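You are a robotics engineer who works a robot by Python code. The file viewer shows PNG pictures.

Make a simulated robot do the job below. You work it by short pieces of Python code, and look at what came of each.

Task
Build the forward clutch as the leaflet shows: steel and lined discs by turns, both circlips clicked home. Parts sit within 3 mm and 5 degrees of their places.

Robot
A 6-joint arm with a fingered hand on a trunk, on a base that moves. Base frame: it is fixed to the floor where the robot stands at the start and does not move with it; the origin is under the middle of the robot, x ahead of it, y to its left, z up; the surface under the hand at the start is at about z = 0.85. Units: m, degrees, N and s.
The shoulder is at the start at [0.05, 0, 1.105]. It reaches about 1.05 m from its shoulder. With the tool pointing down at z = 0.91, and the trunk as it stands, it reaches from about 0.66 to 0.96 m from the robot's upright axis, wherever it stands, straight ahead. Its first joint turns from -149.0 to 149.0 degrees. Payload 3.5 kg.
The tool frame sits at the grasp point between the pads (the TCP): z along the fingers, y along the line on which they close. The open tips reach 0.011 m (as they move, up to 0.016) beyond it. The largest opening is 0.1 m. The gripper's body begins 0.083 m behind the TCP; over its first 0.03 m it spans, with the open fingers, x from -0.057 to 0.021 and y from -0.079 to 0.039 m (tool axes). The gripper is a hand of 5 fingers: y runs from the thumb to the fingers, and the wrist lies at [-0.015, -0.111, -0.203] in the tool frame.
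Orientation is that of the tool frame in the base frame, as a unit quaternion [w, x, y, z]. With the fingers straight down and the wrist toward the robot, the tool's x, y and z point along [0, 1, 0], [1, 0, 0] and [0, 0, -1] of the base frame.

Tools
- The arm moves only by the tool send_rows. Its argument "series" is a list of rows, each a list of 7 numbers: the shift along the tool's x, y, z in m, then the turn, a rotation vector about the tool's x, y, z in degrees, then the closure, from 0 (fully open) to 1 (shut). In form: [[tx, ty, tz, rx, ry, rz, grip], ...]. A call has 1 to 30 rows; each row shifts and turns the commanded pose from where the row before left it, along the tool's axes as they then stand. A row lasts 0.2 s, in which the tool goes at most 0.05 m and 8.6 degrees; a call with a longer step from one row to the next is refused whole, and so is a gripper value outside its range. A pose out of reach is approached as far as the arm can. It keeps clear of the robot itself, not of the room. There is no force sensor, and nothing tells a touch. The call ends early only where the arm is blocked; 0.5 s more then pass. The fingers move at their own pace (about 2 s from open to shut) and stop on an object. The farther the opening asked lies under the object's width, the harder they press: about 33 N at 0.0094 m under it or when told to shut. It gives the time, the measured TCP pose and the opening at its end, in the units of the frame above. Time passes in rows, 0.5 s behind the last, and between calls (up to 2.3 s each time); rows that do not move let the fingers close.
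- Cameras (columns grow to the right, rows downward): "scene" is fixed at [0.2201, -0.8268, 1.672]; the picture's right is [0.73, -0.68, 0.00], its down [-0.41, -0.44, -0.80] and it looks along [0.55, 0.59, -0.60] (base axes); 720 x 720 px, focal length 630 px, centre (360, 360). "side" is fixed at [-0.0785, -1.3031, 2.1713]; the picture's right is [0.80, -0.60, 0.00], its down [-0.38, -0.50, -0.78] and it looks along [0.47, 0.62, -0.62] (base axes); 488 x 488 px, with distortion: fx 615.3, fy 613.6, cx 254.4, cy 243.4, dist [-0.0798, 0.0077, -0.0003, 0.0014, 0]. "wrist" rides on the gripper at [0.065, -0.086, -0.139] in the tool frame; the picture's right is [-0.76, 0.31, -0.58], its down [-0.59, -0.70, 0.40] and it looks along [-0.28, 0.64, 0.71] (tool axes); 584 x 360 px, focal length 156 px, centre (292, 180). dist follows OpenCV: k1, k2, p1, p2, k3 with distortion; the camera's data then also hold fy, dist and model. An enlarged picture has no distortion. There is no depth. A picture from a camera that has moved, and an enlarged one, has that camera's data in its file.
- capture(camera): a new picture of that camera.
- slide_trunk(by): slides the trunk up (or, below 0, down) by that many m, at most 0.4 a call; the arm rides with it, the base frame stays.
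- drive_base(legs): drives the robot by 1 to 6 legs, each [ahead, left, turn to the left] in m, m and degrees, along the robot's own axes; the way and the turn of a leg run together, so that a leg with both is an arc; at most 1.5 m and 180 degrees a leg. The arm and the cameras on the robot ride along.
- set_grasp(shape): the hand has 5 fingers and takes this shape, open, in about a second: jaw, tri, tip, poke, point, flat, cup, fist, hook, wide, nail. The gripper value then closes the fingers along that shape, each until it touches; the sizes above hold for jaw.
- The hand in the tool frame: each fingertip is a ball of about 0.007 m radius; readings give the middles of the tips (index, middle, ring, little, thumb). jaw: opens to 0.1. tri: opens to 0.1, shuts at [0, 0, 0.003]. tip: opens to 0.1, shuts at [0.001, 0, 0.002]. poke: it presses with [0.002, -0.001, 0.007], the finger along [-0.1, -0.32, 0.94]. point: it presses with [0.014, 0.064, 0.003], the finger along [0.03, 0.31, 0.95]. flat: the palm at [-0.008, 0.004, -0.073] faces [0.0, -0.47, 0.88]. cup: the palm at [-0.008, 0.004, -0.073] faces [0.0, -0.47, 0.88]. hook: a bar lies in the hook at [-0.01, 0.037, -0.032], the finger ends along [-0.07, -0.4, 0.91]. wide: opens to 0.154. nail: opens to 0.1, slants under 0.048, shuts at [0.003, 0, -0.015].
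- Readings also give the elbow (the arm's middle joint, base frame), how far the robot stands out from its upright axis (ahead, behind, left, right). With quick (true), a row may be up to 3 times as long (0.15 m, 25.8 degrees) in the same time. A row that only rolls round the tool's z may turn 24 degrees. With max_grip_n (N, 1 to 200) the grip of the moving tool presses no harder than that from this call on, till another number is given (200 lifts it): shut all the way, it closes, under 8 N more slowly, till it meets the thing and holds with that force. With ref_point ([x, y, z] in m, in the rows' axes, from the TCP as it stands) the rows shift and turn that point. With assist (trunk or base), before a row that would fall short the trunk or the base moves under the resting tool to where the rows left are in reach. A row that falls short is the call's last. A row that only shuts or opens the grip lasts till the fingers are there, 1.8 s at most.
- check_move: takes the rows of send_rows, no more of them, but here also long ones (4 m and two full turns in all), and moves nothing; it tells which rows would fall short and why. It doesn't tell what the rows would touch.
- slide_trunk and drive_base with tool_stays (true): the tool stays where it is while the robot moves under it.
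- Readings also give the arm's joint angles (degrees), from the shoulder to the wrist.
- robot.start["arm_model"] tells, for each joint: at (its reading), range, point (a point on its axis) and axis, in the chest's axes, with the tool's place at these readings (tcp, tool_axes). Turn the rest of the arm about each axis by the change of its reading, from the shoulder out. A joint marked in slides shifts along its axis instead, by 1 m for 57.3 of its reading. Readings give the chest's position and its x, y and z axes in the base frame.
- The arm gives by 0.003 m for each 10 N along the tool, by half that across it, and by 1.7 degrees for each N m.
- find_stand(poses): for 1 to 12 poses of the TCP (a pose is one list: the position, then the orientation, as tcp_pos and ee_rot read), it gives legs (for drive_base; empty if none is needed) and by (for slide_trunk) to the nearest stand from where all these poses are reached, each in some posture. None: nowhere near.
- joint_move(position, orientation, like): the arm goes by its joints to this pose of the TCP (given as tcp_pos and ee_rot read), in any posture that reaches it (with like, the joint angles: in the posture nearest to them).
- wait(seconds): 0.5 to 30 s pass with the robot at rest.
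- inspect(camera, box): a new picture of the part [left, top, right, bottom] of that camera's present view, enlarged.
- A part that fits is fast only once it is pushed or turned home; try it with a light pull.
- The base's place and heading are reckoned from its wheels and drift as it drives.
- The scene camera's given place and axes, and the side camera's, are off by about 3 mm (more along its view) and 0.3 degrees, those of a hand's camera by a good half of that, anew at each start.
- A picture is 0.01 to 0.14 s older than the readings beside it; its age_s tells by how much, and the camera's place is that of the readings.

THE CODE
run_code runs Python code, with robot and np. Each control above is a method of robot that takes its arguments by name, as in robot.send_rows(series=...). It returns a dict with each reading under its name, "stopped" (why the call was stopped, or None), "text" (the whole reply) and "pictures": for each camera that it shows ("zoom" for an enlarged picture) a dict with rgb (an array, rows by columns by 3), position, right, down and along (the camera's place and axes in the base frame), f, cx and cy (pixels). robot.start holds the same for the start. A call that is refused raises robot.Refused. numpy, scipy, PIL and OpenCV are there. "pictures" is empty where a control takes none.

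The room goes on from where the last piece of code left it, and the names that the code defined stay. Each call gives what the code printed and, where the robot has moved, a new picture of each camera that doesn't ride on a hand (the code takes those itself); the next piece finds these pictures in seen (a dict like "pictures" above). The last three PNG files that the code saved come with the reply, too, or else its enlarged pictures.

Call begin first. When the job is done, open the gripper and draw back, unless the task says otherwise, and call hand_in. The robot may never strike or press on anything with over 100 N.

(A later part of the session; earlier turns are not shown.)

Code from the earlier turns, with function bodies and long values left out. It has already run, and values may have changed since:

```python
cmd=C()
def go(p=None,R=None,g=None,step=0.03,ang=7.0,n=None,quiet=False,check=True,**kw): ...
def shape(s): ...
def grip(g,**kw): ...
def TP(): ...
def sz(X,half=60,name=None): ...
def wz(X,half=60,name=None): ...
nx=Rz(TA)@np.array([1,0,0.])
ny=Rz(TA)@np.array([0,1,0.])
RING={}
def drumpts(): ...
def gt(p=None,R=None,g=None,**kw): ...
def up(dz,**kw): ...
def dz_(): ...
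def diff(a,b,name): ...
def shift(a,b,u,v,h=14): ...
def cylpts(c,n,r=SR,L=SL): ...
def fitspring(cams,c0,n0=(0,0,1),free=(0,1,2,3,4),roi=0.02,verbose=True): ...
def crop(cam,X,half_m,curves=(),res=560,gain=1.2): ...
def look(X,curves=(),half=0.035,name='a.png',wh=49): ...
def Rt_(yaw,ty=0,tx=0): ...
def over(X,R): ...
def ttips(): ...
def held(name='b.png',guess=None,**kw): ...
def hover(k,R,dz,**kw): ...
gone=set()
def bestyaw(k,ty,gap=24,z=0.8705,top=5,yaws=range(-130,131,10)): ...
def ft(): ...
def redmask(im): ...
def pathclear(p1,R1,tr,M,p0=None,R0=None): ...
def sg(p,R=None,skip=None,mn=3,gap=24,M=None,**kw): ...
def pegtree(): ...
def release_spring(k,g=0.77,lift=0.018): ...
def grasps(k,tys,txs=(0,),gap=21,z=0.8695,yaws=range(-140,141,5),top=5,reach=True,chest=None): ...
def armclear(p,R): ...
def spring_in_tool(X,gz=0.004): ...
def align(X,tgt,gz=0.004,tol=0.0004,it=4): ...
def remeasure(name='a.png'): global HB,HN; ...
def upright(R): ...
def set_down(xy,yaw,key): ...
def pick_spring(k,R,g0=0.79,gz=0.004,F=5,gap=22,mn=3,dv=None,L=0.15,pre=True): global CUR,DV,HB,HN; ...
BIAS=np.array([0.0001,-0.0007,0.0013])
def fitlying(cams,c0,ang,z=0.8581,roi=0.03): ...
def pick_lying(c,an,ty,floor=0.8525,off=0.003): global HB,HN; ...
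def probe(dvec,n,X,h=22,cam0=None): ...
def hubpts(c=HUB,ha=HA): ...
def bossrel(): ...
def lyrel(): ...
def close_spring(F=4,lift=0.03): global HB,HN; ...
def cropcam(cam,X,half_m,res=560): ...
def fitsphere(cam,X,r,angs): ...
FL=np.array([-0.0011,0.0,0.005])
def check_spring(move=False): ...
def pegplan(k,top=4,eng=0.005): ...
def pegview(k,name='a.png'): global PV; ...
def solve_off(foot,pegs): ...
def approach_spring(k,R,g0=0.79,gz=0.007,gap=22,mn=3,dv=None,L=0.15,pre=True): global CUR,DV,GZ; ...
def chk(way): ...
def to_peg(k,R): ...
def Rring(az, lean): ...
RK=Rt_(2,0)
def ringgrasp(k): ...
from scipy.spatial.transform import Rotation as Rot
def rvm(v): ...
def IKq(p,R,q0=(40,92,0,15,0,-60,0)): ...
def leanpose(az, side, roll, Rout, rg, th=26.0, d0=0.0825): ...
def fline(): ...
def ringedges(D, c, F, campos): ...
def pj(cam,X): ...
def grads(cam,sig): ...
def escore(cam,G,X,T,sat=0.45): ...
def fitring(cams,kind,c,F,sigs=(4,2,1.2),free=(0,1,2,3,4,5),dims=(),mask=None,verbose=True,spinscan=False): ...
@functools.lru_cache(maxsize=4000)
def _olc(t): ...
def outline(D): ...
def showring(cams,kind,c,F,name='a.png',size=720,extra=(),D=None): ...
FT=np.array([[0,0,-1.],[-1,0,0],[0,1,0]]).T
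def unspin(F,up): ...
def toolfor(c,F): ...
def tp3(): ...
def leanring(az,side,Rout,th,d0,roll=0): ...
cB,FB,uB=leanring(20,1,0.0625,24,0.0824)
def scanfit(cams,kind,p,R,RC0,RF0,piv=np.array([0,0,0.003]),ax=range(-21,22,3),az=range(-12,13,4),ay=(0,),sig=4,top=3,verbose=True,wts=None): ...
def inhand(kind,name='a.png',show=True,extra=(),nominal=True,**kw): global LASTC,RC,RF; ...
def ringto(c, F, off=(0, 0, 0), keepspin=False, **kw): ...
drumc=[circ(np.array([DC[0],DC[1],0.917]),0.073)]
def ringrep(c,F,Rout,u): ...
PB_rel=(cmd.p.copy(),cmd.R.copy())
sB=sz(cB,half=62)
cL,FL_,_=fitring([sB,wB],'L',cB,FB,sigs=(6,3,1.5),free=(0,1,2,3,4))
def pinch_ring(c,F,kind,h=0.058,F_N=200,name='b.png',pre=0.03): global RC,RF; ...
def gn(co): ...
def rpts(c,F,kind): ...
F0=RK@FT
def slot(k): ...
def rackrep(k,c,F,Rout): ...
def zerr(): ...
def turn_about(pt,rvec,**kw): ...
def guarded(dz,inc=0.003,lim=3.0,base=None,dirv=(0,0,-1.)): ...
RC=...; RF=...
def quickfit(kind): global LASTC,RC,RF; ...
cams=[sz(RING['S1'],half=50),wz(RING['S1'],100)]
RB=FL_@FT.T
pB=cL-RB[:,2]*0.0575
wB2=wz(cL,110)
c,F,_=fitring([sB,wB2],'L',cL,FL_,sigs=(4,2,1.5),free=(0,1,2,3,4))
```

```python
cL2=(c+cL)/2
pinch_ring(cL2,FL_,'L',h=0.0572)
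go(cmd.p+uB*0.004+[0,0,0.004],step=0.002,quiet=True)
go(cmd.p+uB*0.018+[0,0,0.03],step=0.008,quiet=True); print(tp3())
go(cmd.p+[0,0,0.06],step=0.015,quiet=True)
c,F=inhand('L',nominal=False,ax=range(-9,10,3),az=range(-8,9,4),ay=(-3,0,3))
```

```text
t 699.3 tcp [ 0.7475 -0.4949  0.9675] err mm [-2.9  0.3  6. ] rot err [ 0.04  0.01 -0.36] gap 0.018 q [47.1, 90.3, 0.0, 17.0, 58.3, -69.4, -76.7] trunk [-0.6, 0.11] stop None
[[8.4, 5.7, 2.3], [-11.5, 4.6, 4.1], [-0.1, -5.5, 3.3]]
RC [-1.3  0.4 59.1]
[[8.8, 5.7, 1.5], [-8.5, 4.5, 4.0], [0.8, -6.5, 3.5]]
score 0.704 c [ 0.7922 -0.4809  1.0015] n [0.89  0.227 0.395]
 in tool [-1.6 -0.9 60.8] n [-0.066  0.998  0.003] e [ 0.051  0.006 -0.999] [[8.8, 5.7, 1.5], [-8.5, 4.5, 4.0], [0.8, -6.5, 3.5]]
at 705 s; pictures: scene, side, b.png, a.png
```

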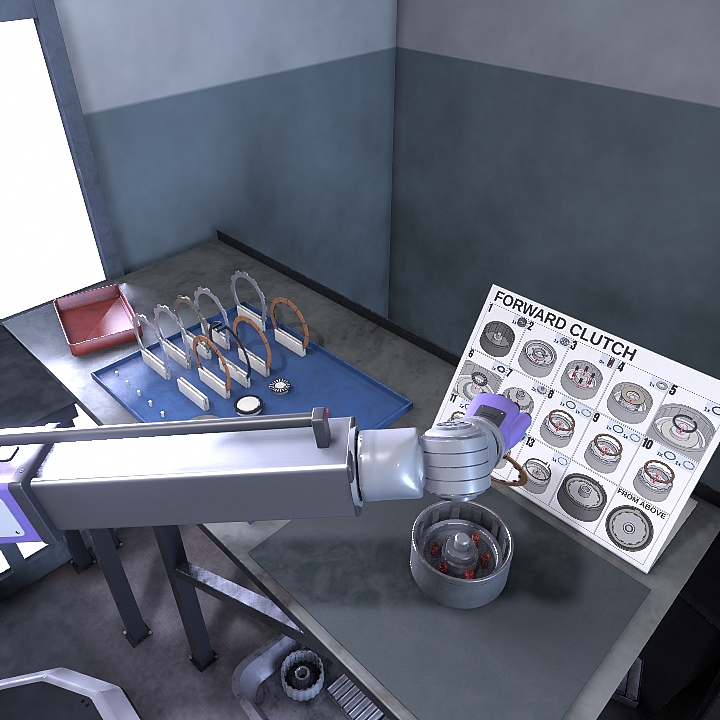

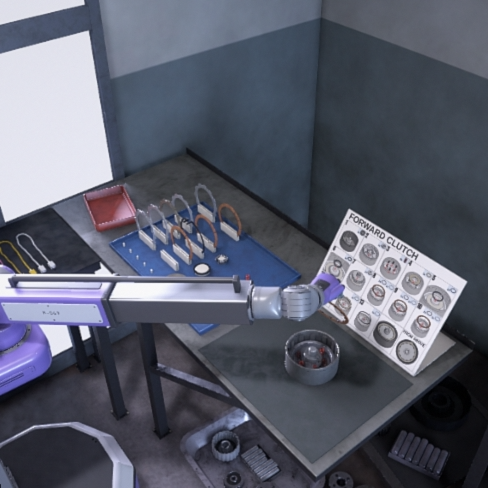

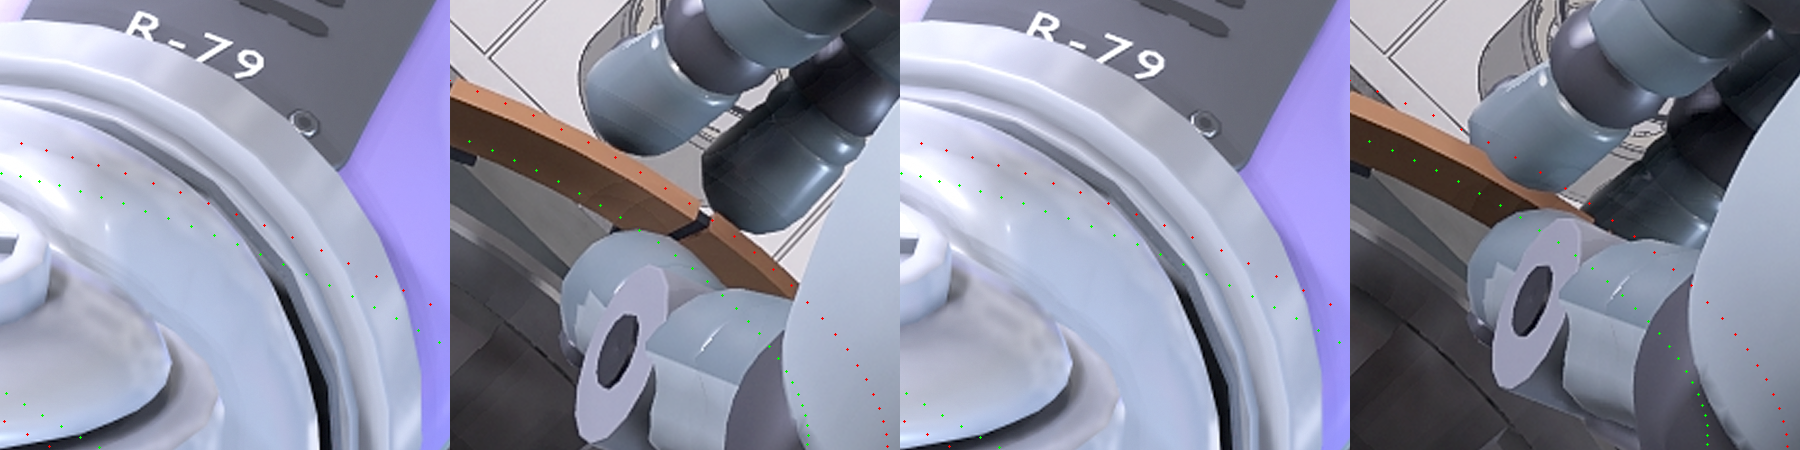

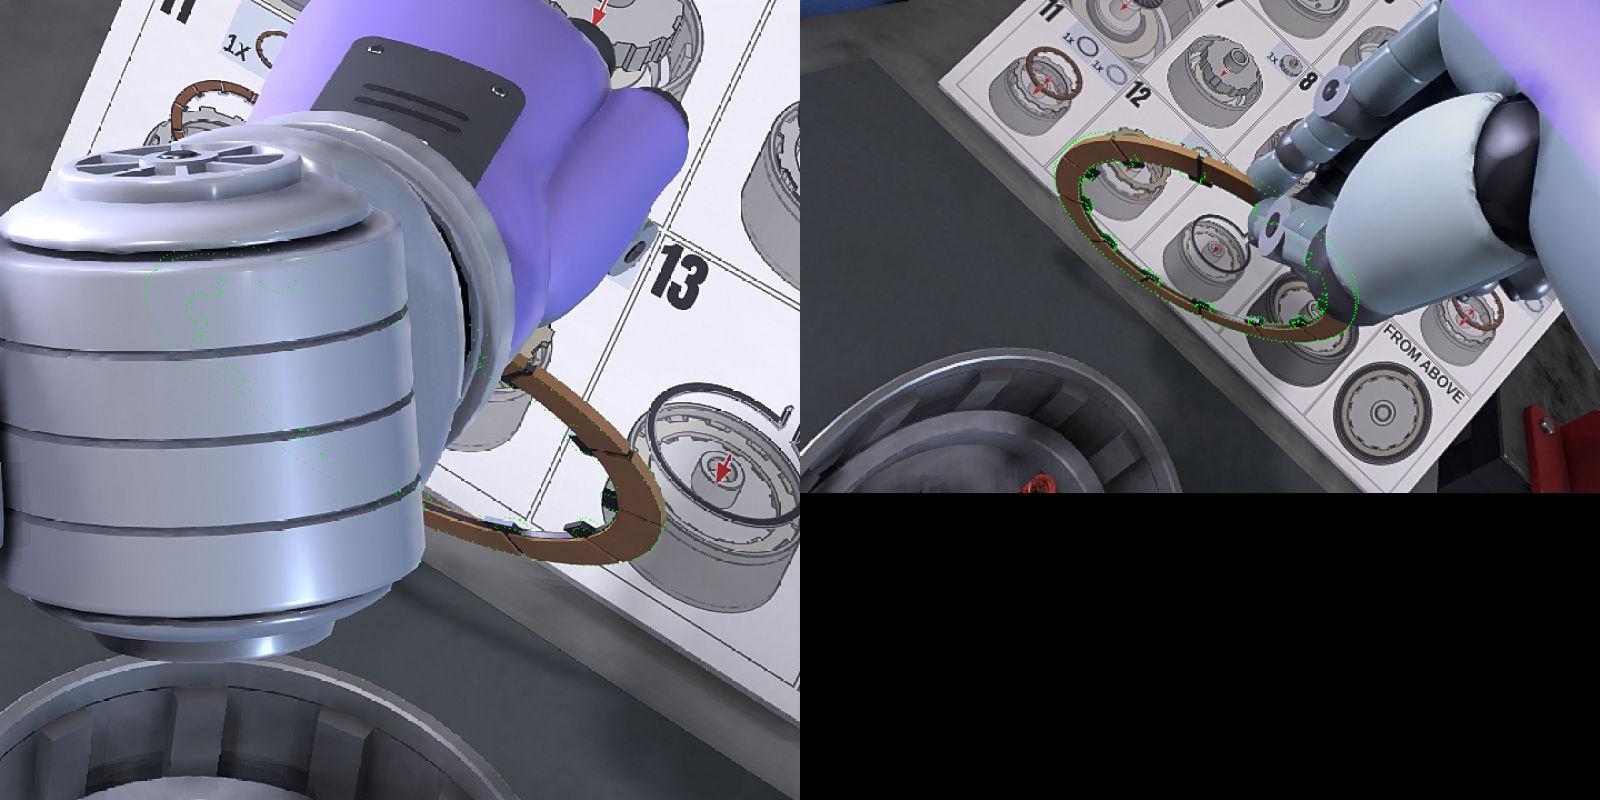

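```python
go(np.array([0.73,-0.35,1.07]),RK,quiet=True)
go(np.array([0.635,-0.08,1.07]),RK,quiet=True)
go(np.array([0.632,0.0995,1.05]),RK,quiet=True)
c,F=inhand('L',show=False,nominal=False,ax=range(-9,10,3),az=range(-12,13,4),ay=(-3,0,3))
ringto(RING['L1'],F0,[0,0,0.038],step=0.01,ang=3)
c,F=inhand('L',extra=slot('L1'),nominal=False,ax=range(-6,7,3),az=range(-4,5,4))
rackrep('L1',c,F,0.0625)
b=c-[0,0,0.0625]
def slot(k):
    c=RING[k]; return [np.array([[c[0],c[1],0.881]+nx*s+ny*t for t in np.linspace(-0.046,0.046,40)]) for s in(-0.003,0.003)]
showring([sz(b,half=25),wz(b,49)],'L',c,F,extra=slot('L1'),name='b.png',size=800)
```

```text
score 0.854 c [0.6302 0.0969 0.9893] n [ 1.    -0.016 -0.006]
 in tool [-1.6 -0.8 62.3] n [-0.05   0.999  0.005] e [-0.001  0.005 -1.   ] [[8.8, 5.7, 1.5], [-8.5, 4.5, 4.0], [0.1, -6.1, 3.0]]
t 713.6 tcp [0.6292 0.0993 1.0188] err mm [-1.1 -0.9  5.3] rot err [-0.32  0.06 -0.27] gap 0.0 q [-8.5, 104.0, 0.0, 0.4, -1.5, -66.6, 4.5] trunk [-0.6, 0.11] stop None
score 0.842 c [0.6283 0.0997 0.9557] n [0.999 0.032 0.003]
 in tool [-1.4 -1.8 60.5] n [-0.051  0.999  0.002] e [-0.     0.002 -1.   ] [[8.8, 5.7, 1.5], [-8.5, 4.5, 4.0], [0.1, -6.1, 3.0]]
bottom: across -1.5 along 0.3 above slot top 15.2; tilt 0.2 twist -0.2 spin -1.4
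at 714 s; pictures: scene, side, a.png, b.png
```

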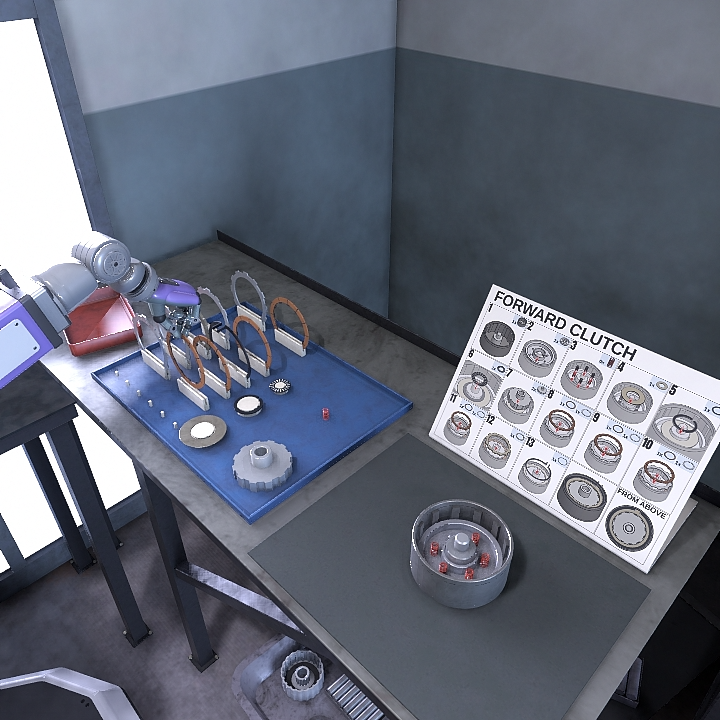

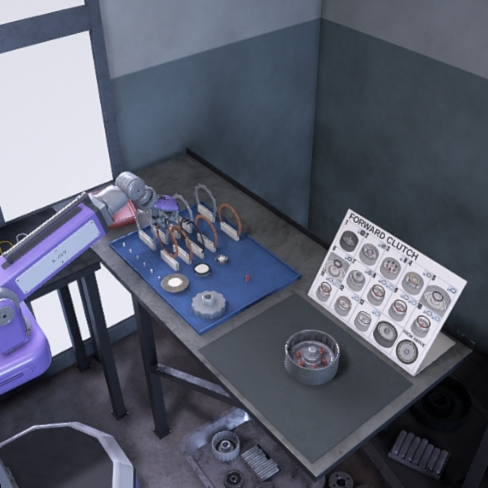

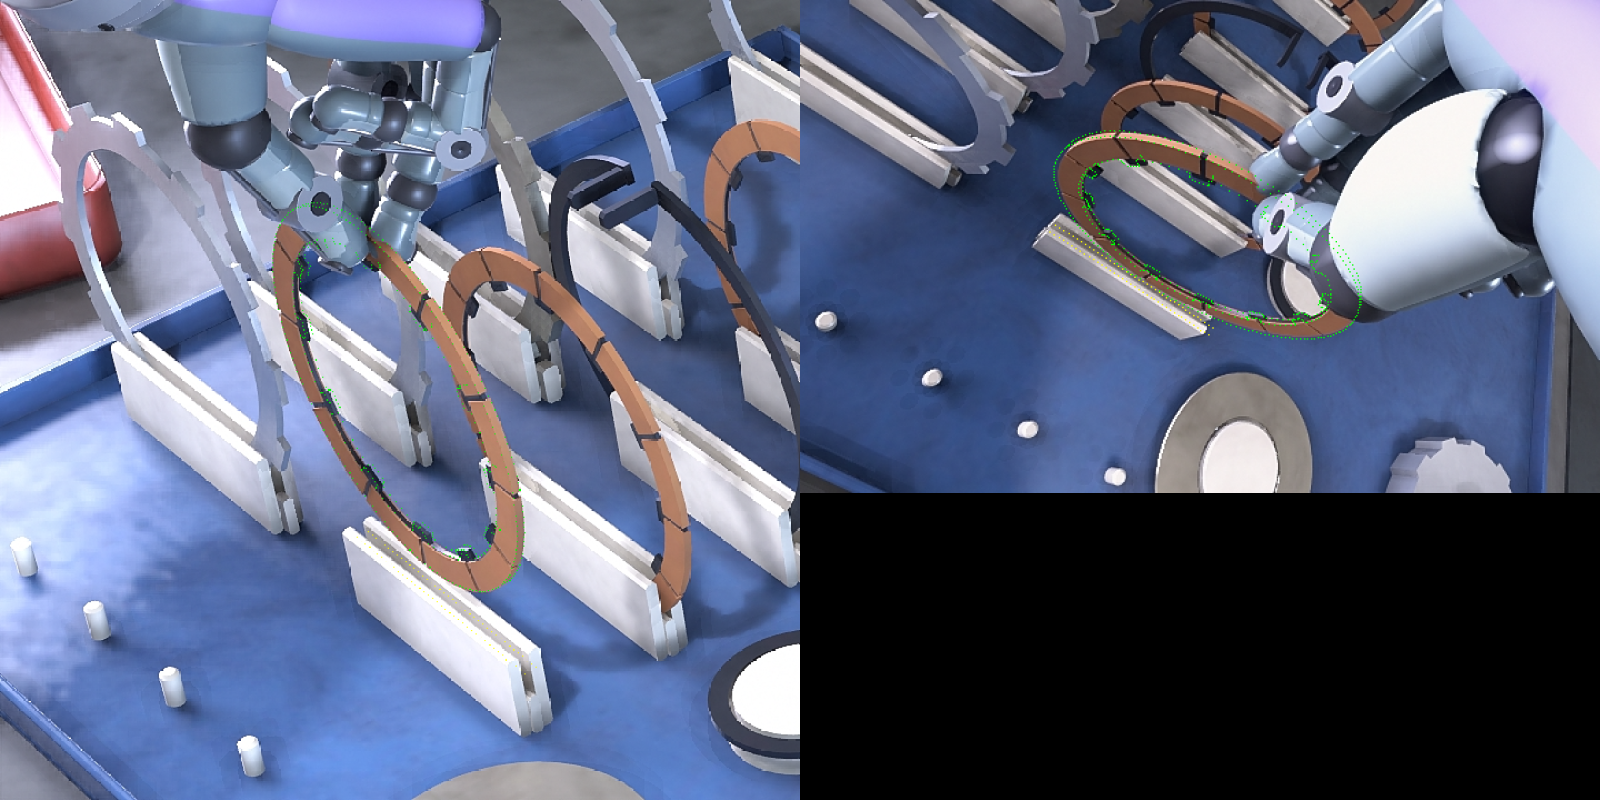

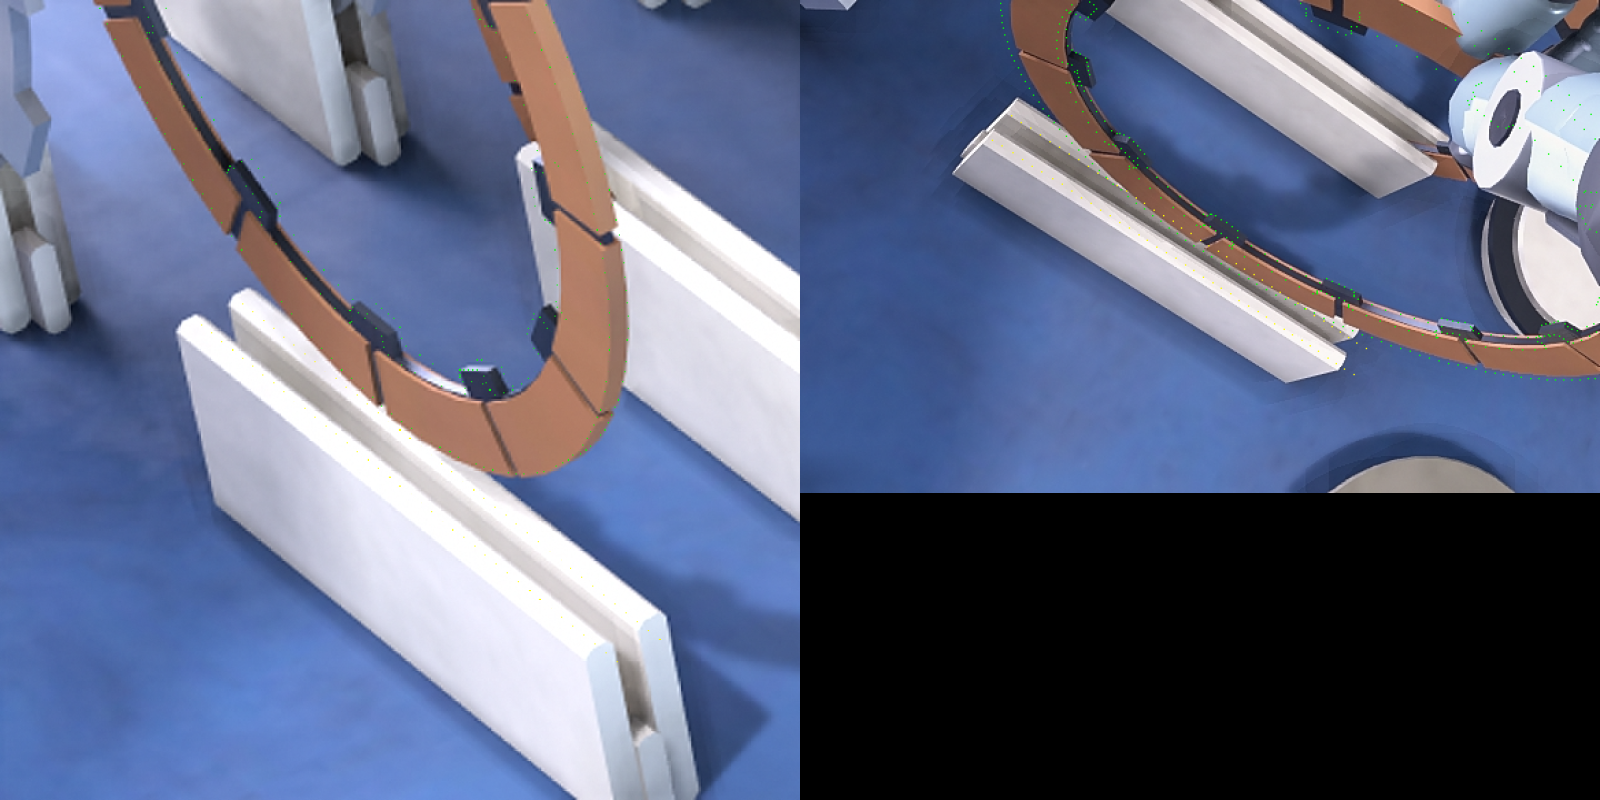

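```python
def foot(c,F,Rout): return c-unspin(F,np.array([0,0,1.]))[:,0]*Rout
def rerack(k,kind,Rout,offs=(0.0,-0.0007,0.0007,-0.0014,0.0014)):
    for off in offs:
        for it in range(4):
            c,F=quickfit(kind); b=foot(c,F,Rout); e=off-(b-RING[k])@nx; dz=0.884-b[2]
            if abs(e)<0.0003 and abs(dz)<0.002: break
            go(cmd.p+nx*e*0.85-ny*((b-RING[k])@ny)*0.6+[0,0,dz if abs(dz)>0.0015 else 0],step=0.003,quiet=True)
        rackrep(k,c,F,Rout); z0=cmd.p[2]; e0=min(max(zerr(),4.5),6)
        ok=guarded(0.012,inc=0.003,base=e0,lim=2.5)
        if ok: return True
        c,F=quickfit(kind); print('stopped at',end=' '); rackrep(k,c,F,Rout)
        up(z0-cmd.p[2],step=0.003,quiet=True)
    return False
ok=rerack('L1','L',0.0625,offs=(0.0002,-0.0006,0.0009))
c,F=quickfit('L'); rackrep('L1',c,F,0.0625); print(ok)
showring(LASTC,'L',c,F)
```

```text
bottom: across 0.5 along 0.3 above slot top 5.3; tilt -0.1 twist -0.1 spin -1.4
contact after 6.0 mm [np.float64(0.7), np.float64(3.2)]
stopped at bottom: across -0.4 along -0.4 above slot top 3.9; tilt 0.3 twist 0.2 spin -1.4
bottom: across -0.8 along 1.4 above slot top 4.3; tilt -0.1 twist 0.2 spin -1.4
contact after 6.0 mm [np.float64(0.4), np.float64(2.9)]
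stopped at bottom: across -0.8 along 0.7 above slot top 3.8; tilt 0.3 twist 0.2 spin -1.4
bottom: across 0.8 along -0.2 above slot top 5.4; tilt 0.0 twist 0.0 spin -1.3
free [np.float64(1.2), np.float64(1.3), np.float64(0.4), np.float64(-0.1)]
bottom: across 2.8 along -0.7 above slot top -5.7; tilt 1.4 twist -0.2 spin -1.3
True
at 723 s; pictures: scene, side, a.png
```

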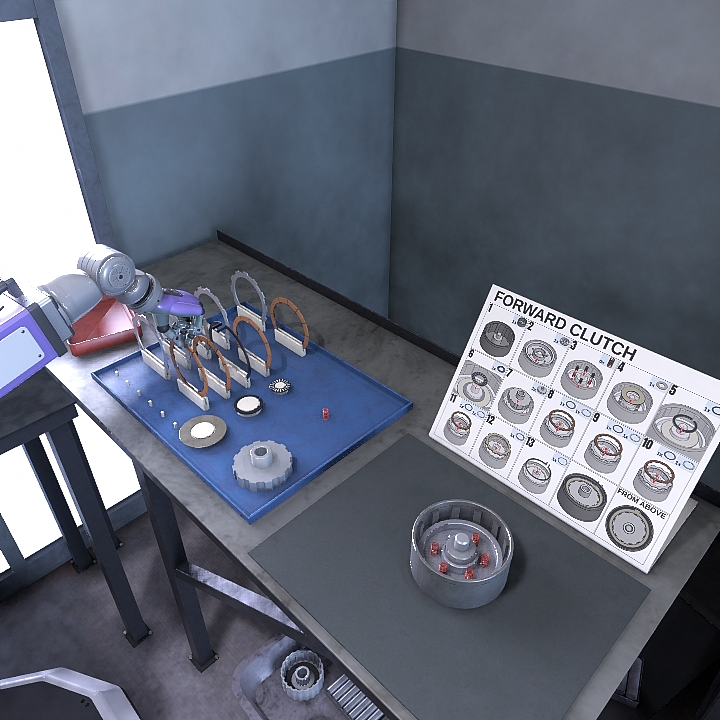

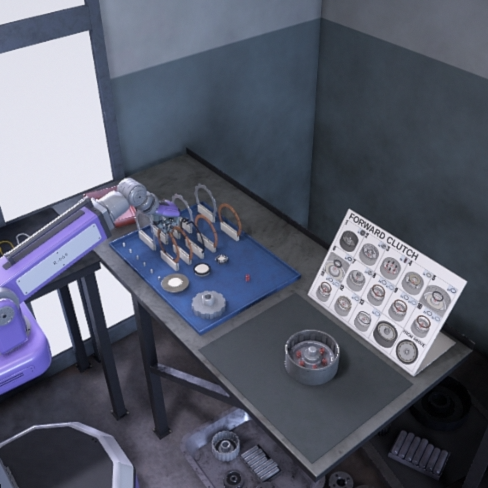

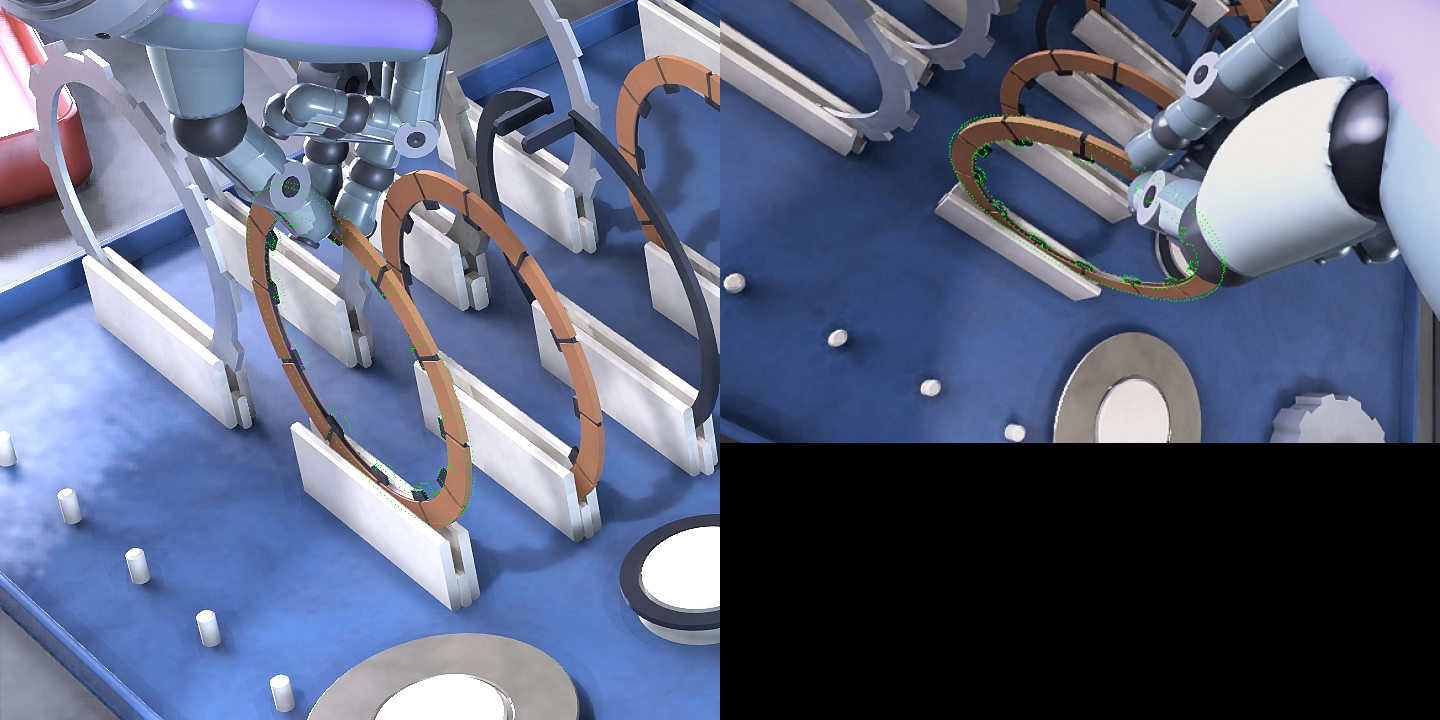

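```python
p,R=TP(); rem=p[2]-0.061-RING['L1'][2]; print(rem)
ok=guarded(rem-0.0005,inc=0.003,base=5.5,lim=2.5)
c,F=inhand('L',nominal=True,ax=range(-3,4,3),az=range(-4,5,4)); rackrep('L1',c,F,0.0625); print(c-RING['L1'])
```

```text
0.019396951971490606
free [np.float64(0.4), np.float64(1.2), np.float64(1.1), np.float64(0.9), np.float64(1.0), np.float64(0.4), np.float64(1.5)]
score 0.760 c [0.631  0.1002 0.9167] n [ 0.999  0.046 -0.002]
 in tool [-1.9 -1.6 60.1] n [-0.037  0.999  0.003] e [ 0.001  0.003 -1.   ] [[8.8, 5.7, 1.5], [-8.5, 4.5, 4.0], [0.1, -6.1, 3.0]]
bottom: across 0.9 along 0.6 above slot top -23.8; tilt -0.1 twist 0.6 spin -1.5
[0.001  0.0007 0.0022]
at 729 s; pictures: scene, side, a.png
```

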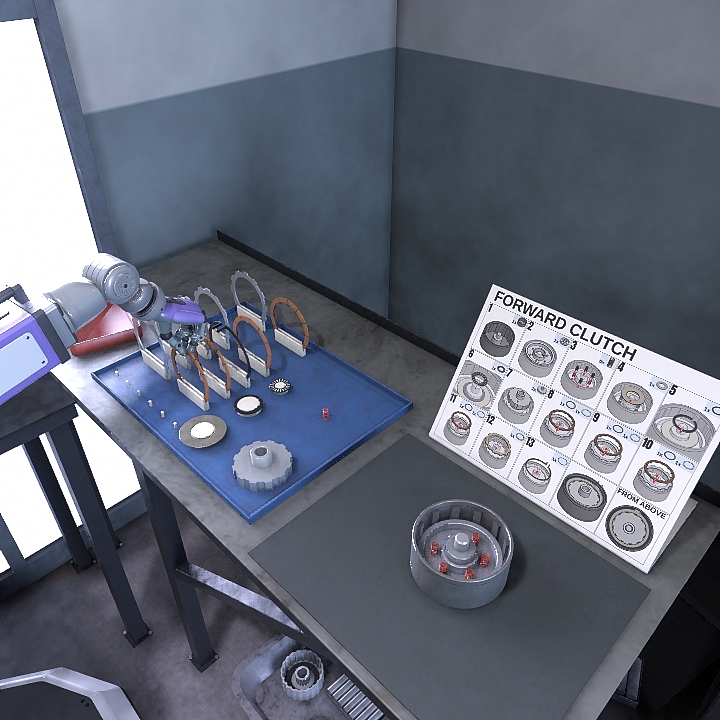

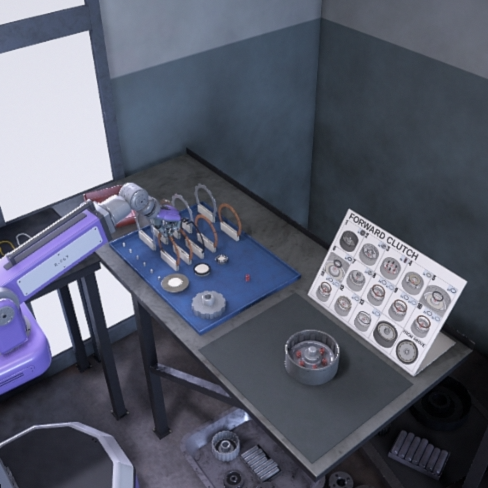

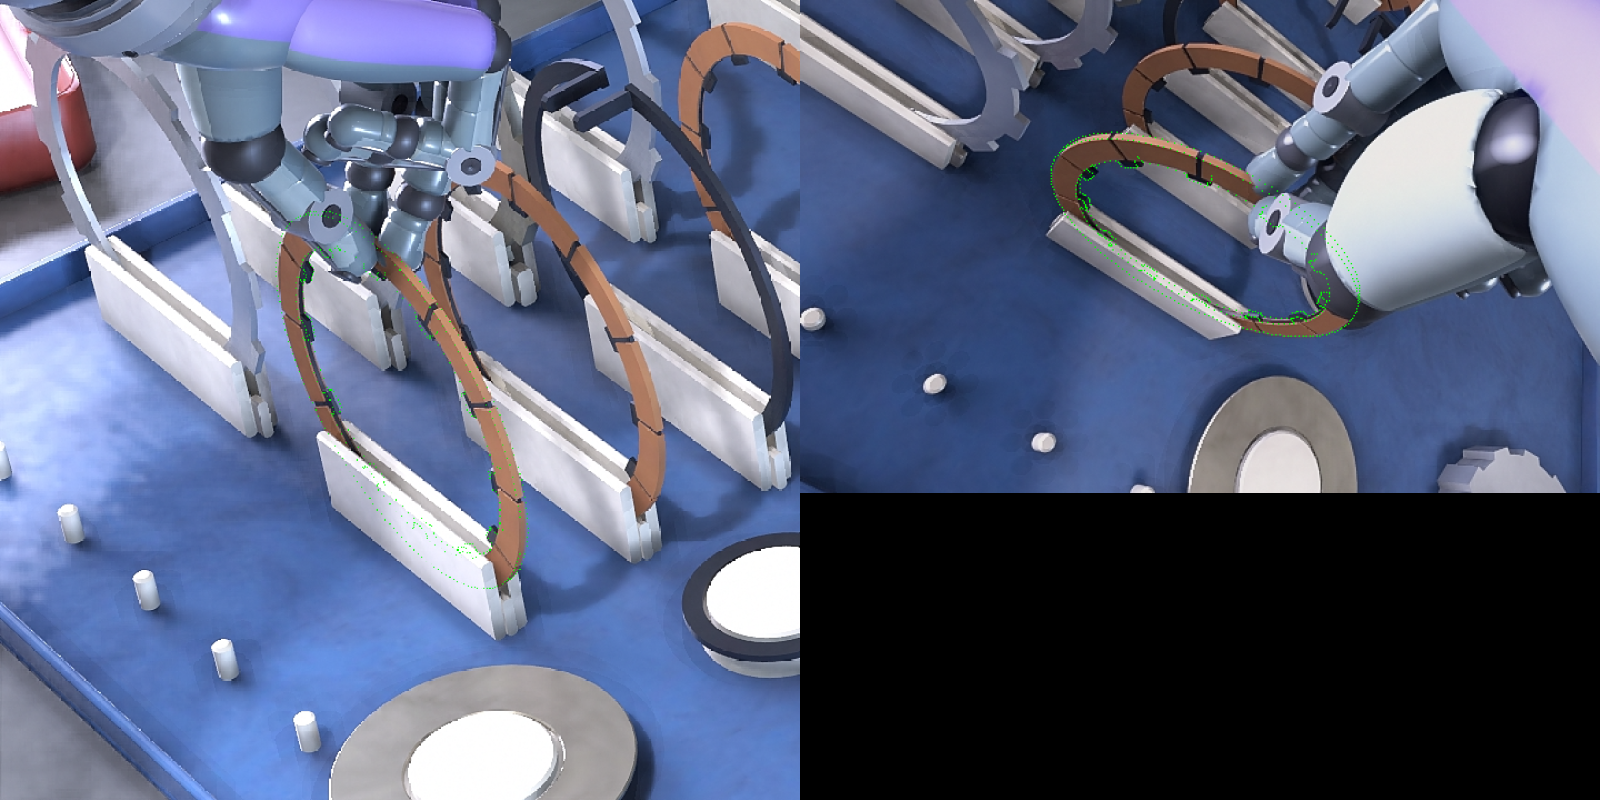

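```python
grip(0.92); grip(0.8); print(tp3())
up(0.035,step=0.008,quiet=True); up(0.04,quiet=True)
gone.discard('L1')
go(np.array([0.77,-0.10,1.02]),Rt_(-20,-6),quiet=True)
shape('tip'); grip(0.79,max_grip_n=15)
for ty in (4,0,-3,-6,-9,-12):
    R=Rt_(0,ty); HN=R.T@np.array([0,0,1.]); HB=FL-HN*0.014
    print(ty,pegplan(60,top=3))
```

```text
[[8.6, 17.0, 3.4], [-8.5, 17.3, 4.0], [-0.6, -18.2, 2.7]]
4 [(0.3, -20, 0.0, 14.3, -53), (0.2, -16, 0.0, 14.5, -55), (-0.0, -24, 0.0, 14.1, -52)]
0 [(2.3, -28, -4.0, 13.8, -51), (1.8, -24, -4.0, 13.9, -51), (1.8, -32, -4.0, 13.8, -51)]
-3 [(3.1, -28, -5.0, 13.8, -51), (2.7, -28, -7.0, 13.8, -51), (2.5, -24, -5.0, 13.9, -51)]
-6 [(3.8, -28, -6.0, 13.8, -51), (3.3, -32, -6.0, 13.8, -51), (3.1, -24, -6.0, 13.8, -51)]
-9 [(3.7, -28, -7.0, 13.8, -51), (3.2, -24, -7.0, 13.8, -51), (3.1, -28, -9.0, 13.7, -51)]
-12 [(3.3, -24, -8.0, 13.8, -51), (3.3, -28, -8.0, 13.8, -51), (3.1, -24, -10.0, 13.7, -50)]
at 740 s; pictures: scene, side
```

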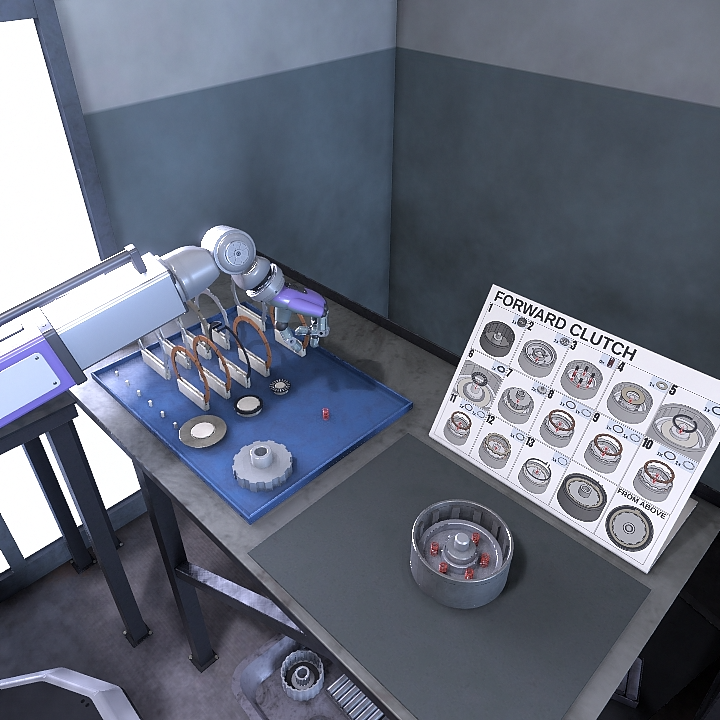

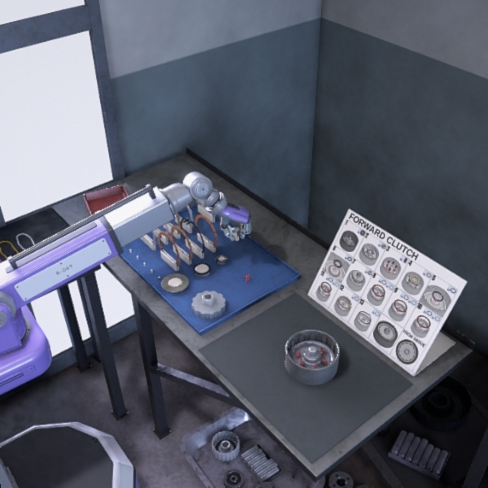

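```python
approach_spring(4,Rt_(-20,-7),dv=(0,0,1.))
```

```text
arm clearance 112.0
t 744.1 tcp [ 0.7849 -0.1197  0.9008] err mm [-1.9 -1.8  6.8] rot err [-0.13  0.19  0.08] gap 0.0235 q [6.5, 90.0, 0.0, 9.0, -16.6, -55.8, 16.3] trunk [-0.6, 0.11] stop None
early [1.1 1.2 2. ]
t 745.4 tcp [ 0.7859 -0.1184  0.8757] err mm [-1.8 -0.8  5.7] rot err [-0.13  0.19  0.08] gap 0.0235 q [6.4, 87.8, 0.0, 9.0, -17.2, -53.8, 17.2] trunk [-0.6, 0.11] stop None
spring - finger line (tool) [-0.5  2.2  1.6]
spring - finger line (tool) [0.2 0.3 0.7]
at 746 s; pictures: scene, side, c.png
```

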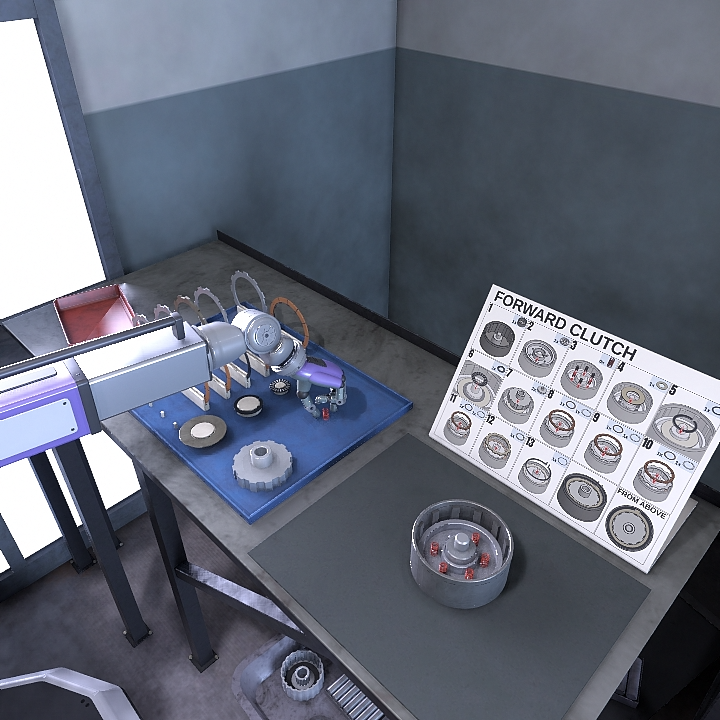

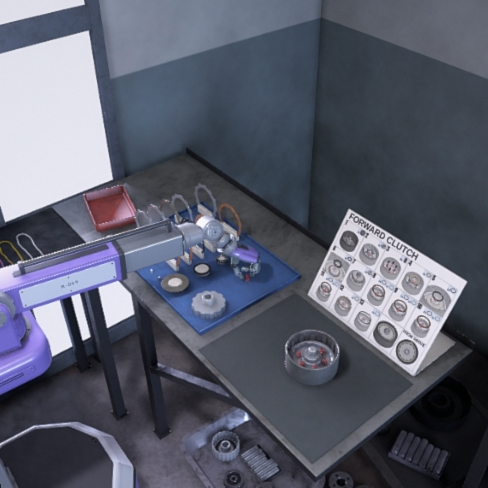

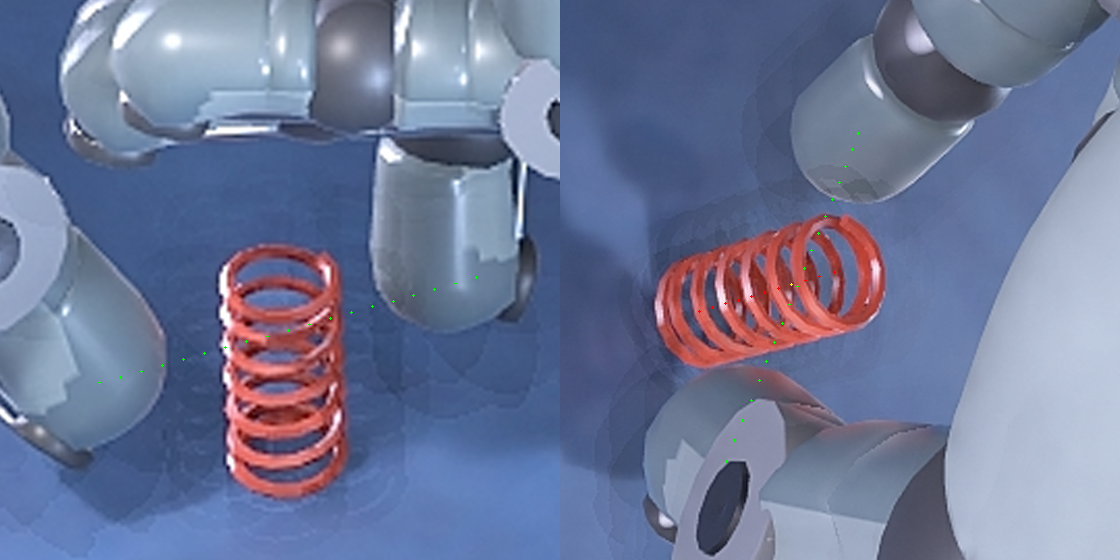

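```python
go(cmd.p+cmd.R@np.array([-0.0005,0.0006,0.0016]),n=2)
check_spring()
```

```text
t 746.5 tcp [ 0.7864 -0.1206  0.8746] err mm [-3.  -1.1  7.3] rot err [-0.13  0.19  0.08] gap 0.0235 q [6.5, 87.6, 0.0, 9.1, -17.1, -53.5, 17.1] trunk [-0.6, 0.11] stop None
spring - finger line (tool) [ 0.4 -0.2 -0.4]
at 747 s; pictures: scene, side, c.png
```

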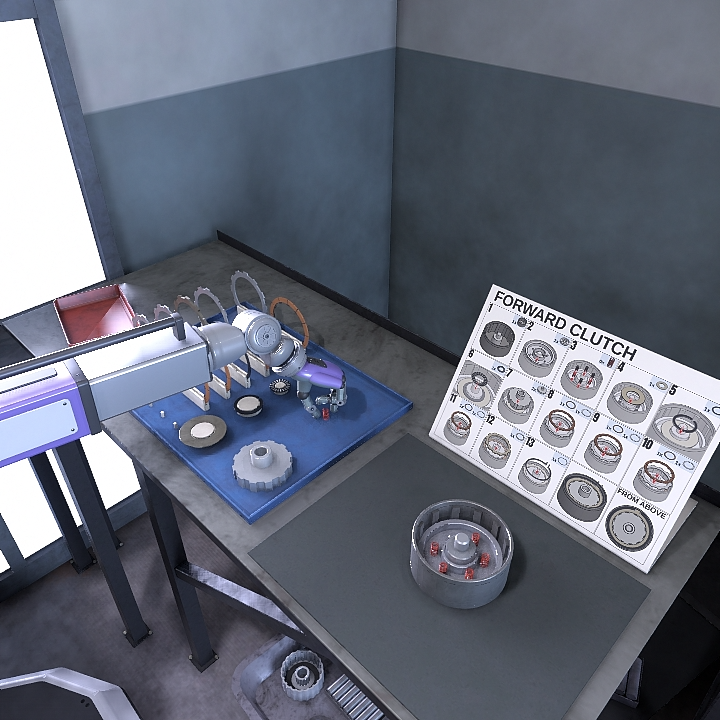

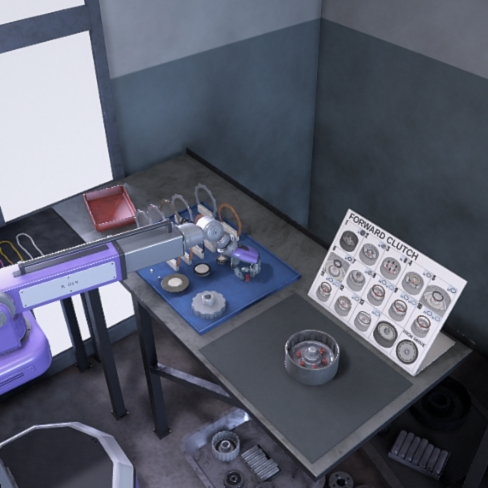

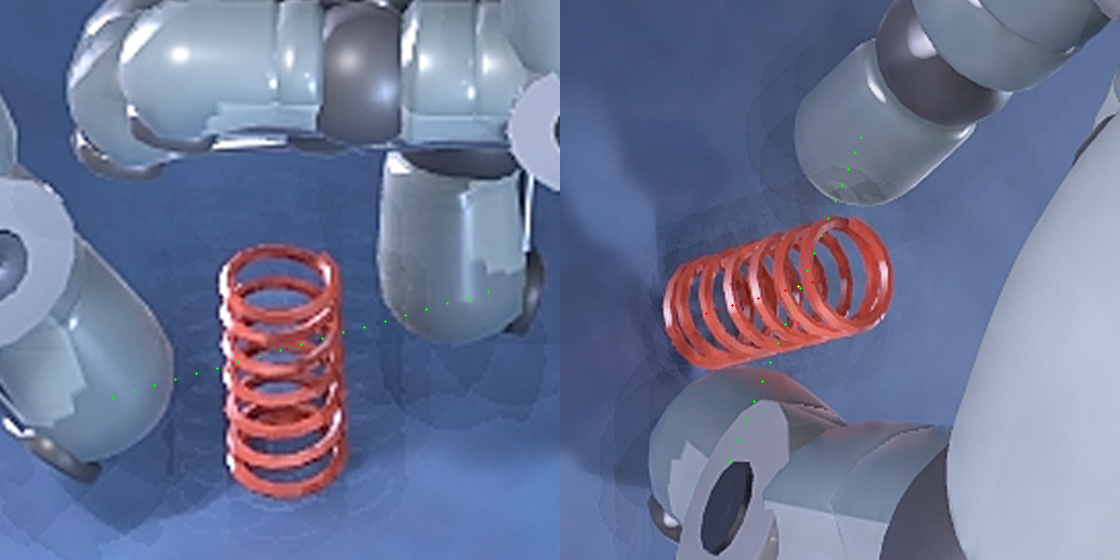

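```python
close_spring(lift=0.03)
print(HB,HN); print(pegplan(60,top=4))
```

```text
[[0.0, 16.1, 2.9], [-0.2, -14.3, 2.1]]
[[1.8, 14.2, 2.5], [-0.3, -7.4, 2.7]] 0.007
[[1.8, 14.2, 2.5], [-0.3, -7.4, 2.7]] 0.0071
spring c [ 0.7892 -0.1204  0.8936] n [ 0.033 -0.021  0.999] bottom [ 0.7889 -0.1202  0.8831] cost 3.4 [21, 25]
 in tool: bottom [ 2.1  1.7 17.4] axis [-0.132  0.037 -0.991]
[0.0021 0.0017 0.0174] [-0.1317  0.0371 -0.9906]
[(3.7, -20, -7.6, 13.7, -51), (3.2, -24, -7.6, 13.7, -51), (3.0, -16, -7.6, 13.8, -51), (2.8, -20, -9.6, 13.6, -50)]
at 751 s; pictures: scene, side, b.png, a.png
```

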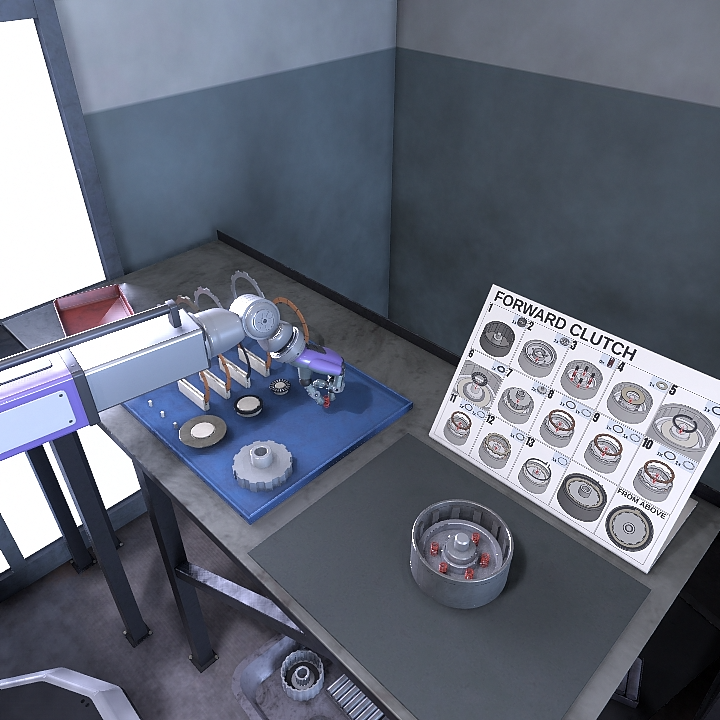

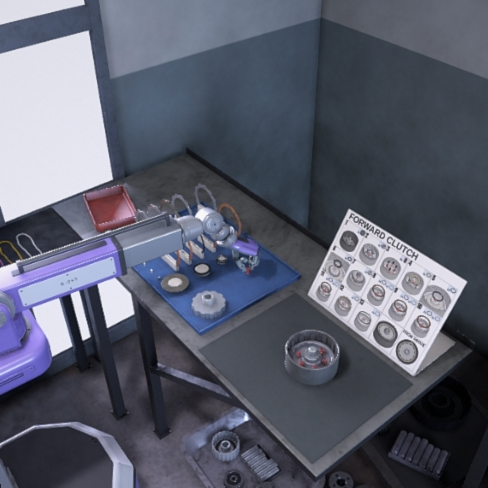

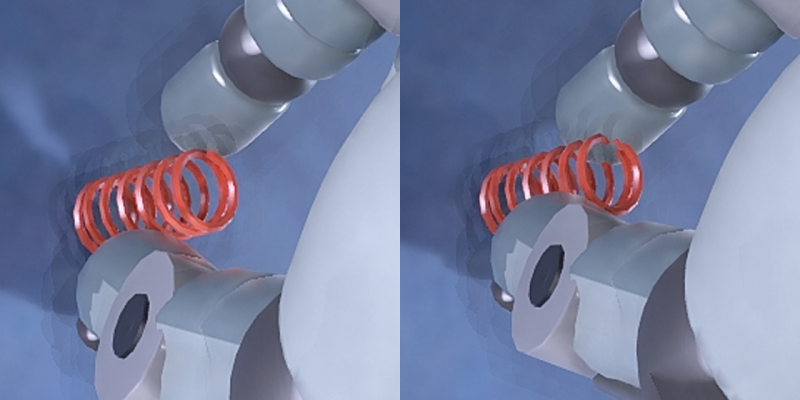

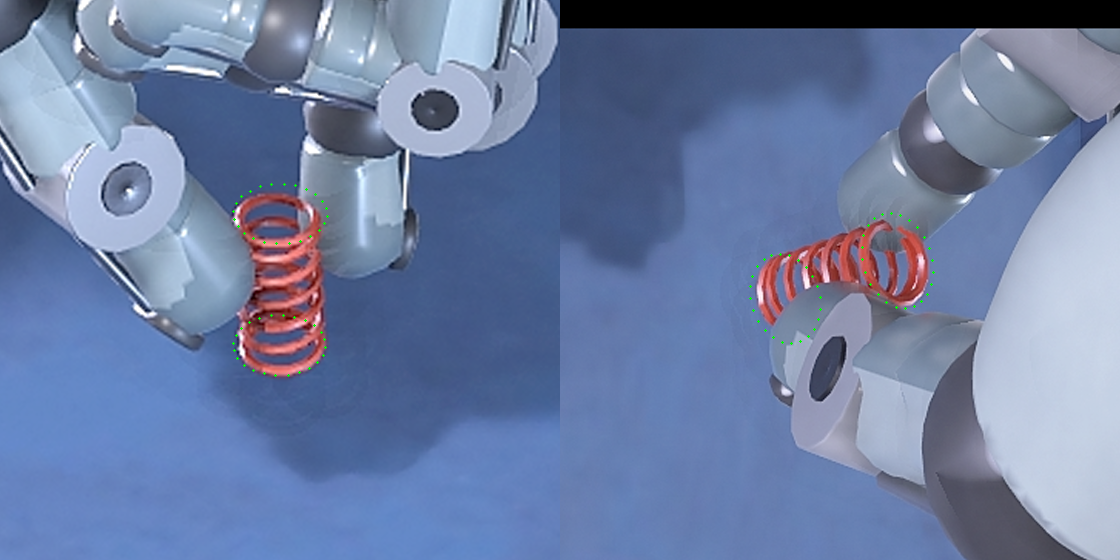

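```python
HB=HB+np.array([-0.0005,0.0007,0.0011])
up(0.08,step=0.015,quiet=True)
to_peg(60,Rt_(-21,-7.6))
```

```text
by hand pose [-2.2  1.  21. ] pred foot in scene [343. 370.] pred pegs in wrist {0: [471.0, 267.0], 60: [203.0, 379.0], 300: [681.0, 495.0]}
t 759.6 tcp [ 0.7301 -0.4717  0.9029] err mm [-4.2 -0.1  7.3] rot err [-0.11  0.25 -0.26] gap 0.007 q [35.8, 90.2, 0.0, 13.5, 3.3, -52.8, -18.2] trunk [-0.6, 0.11] stop None
by hand pose [-2.2  0.6  7.4] pred foot in scene [343. 370.] pred pegs in wrist {0: [556.0, 238.0], 60: [288.0, 351.0]}
at 760 s; pictures: scene, side, b.png, a.png
```

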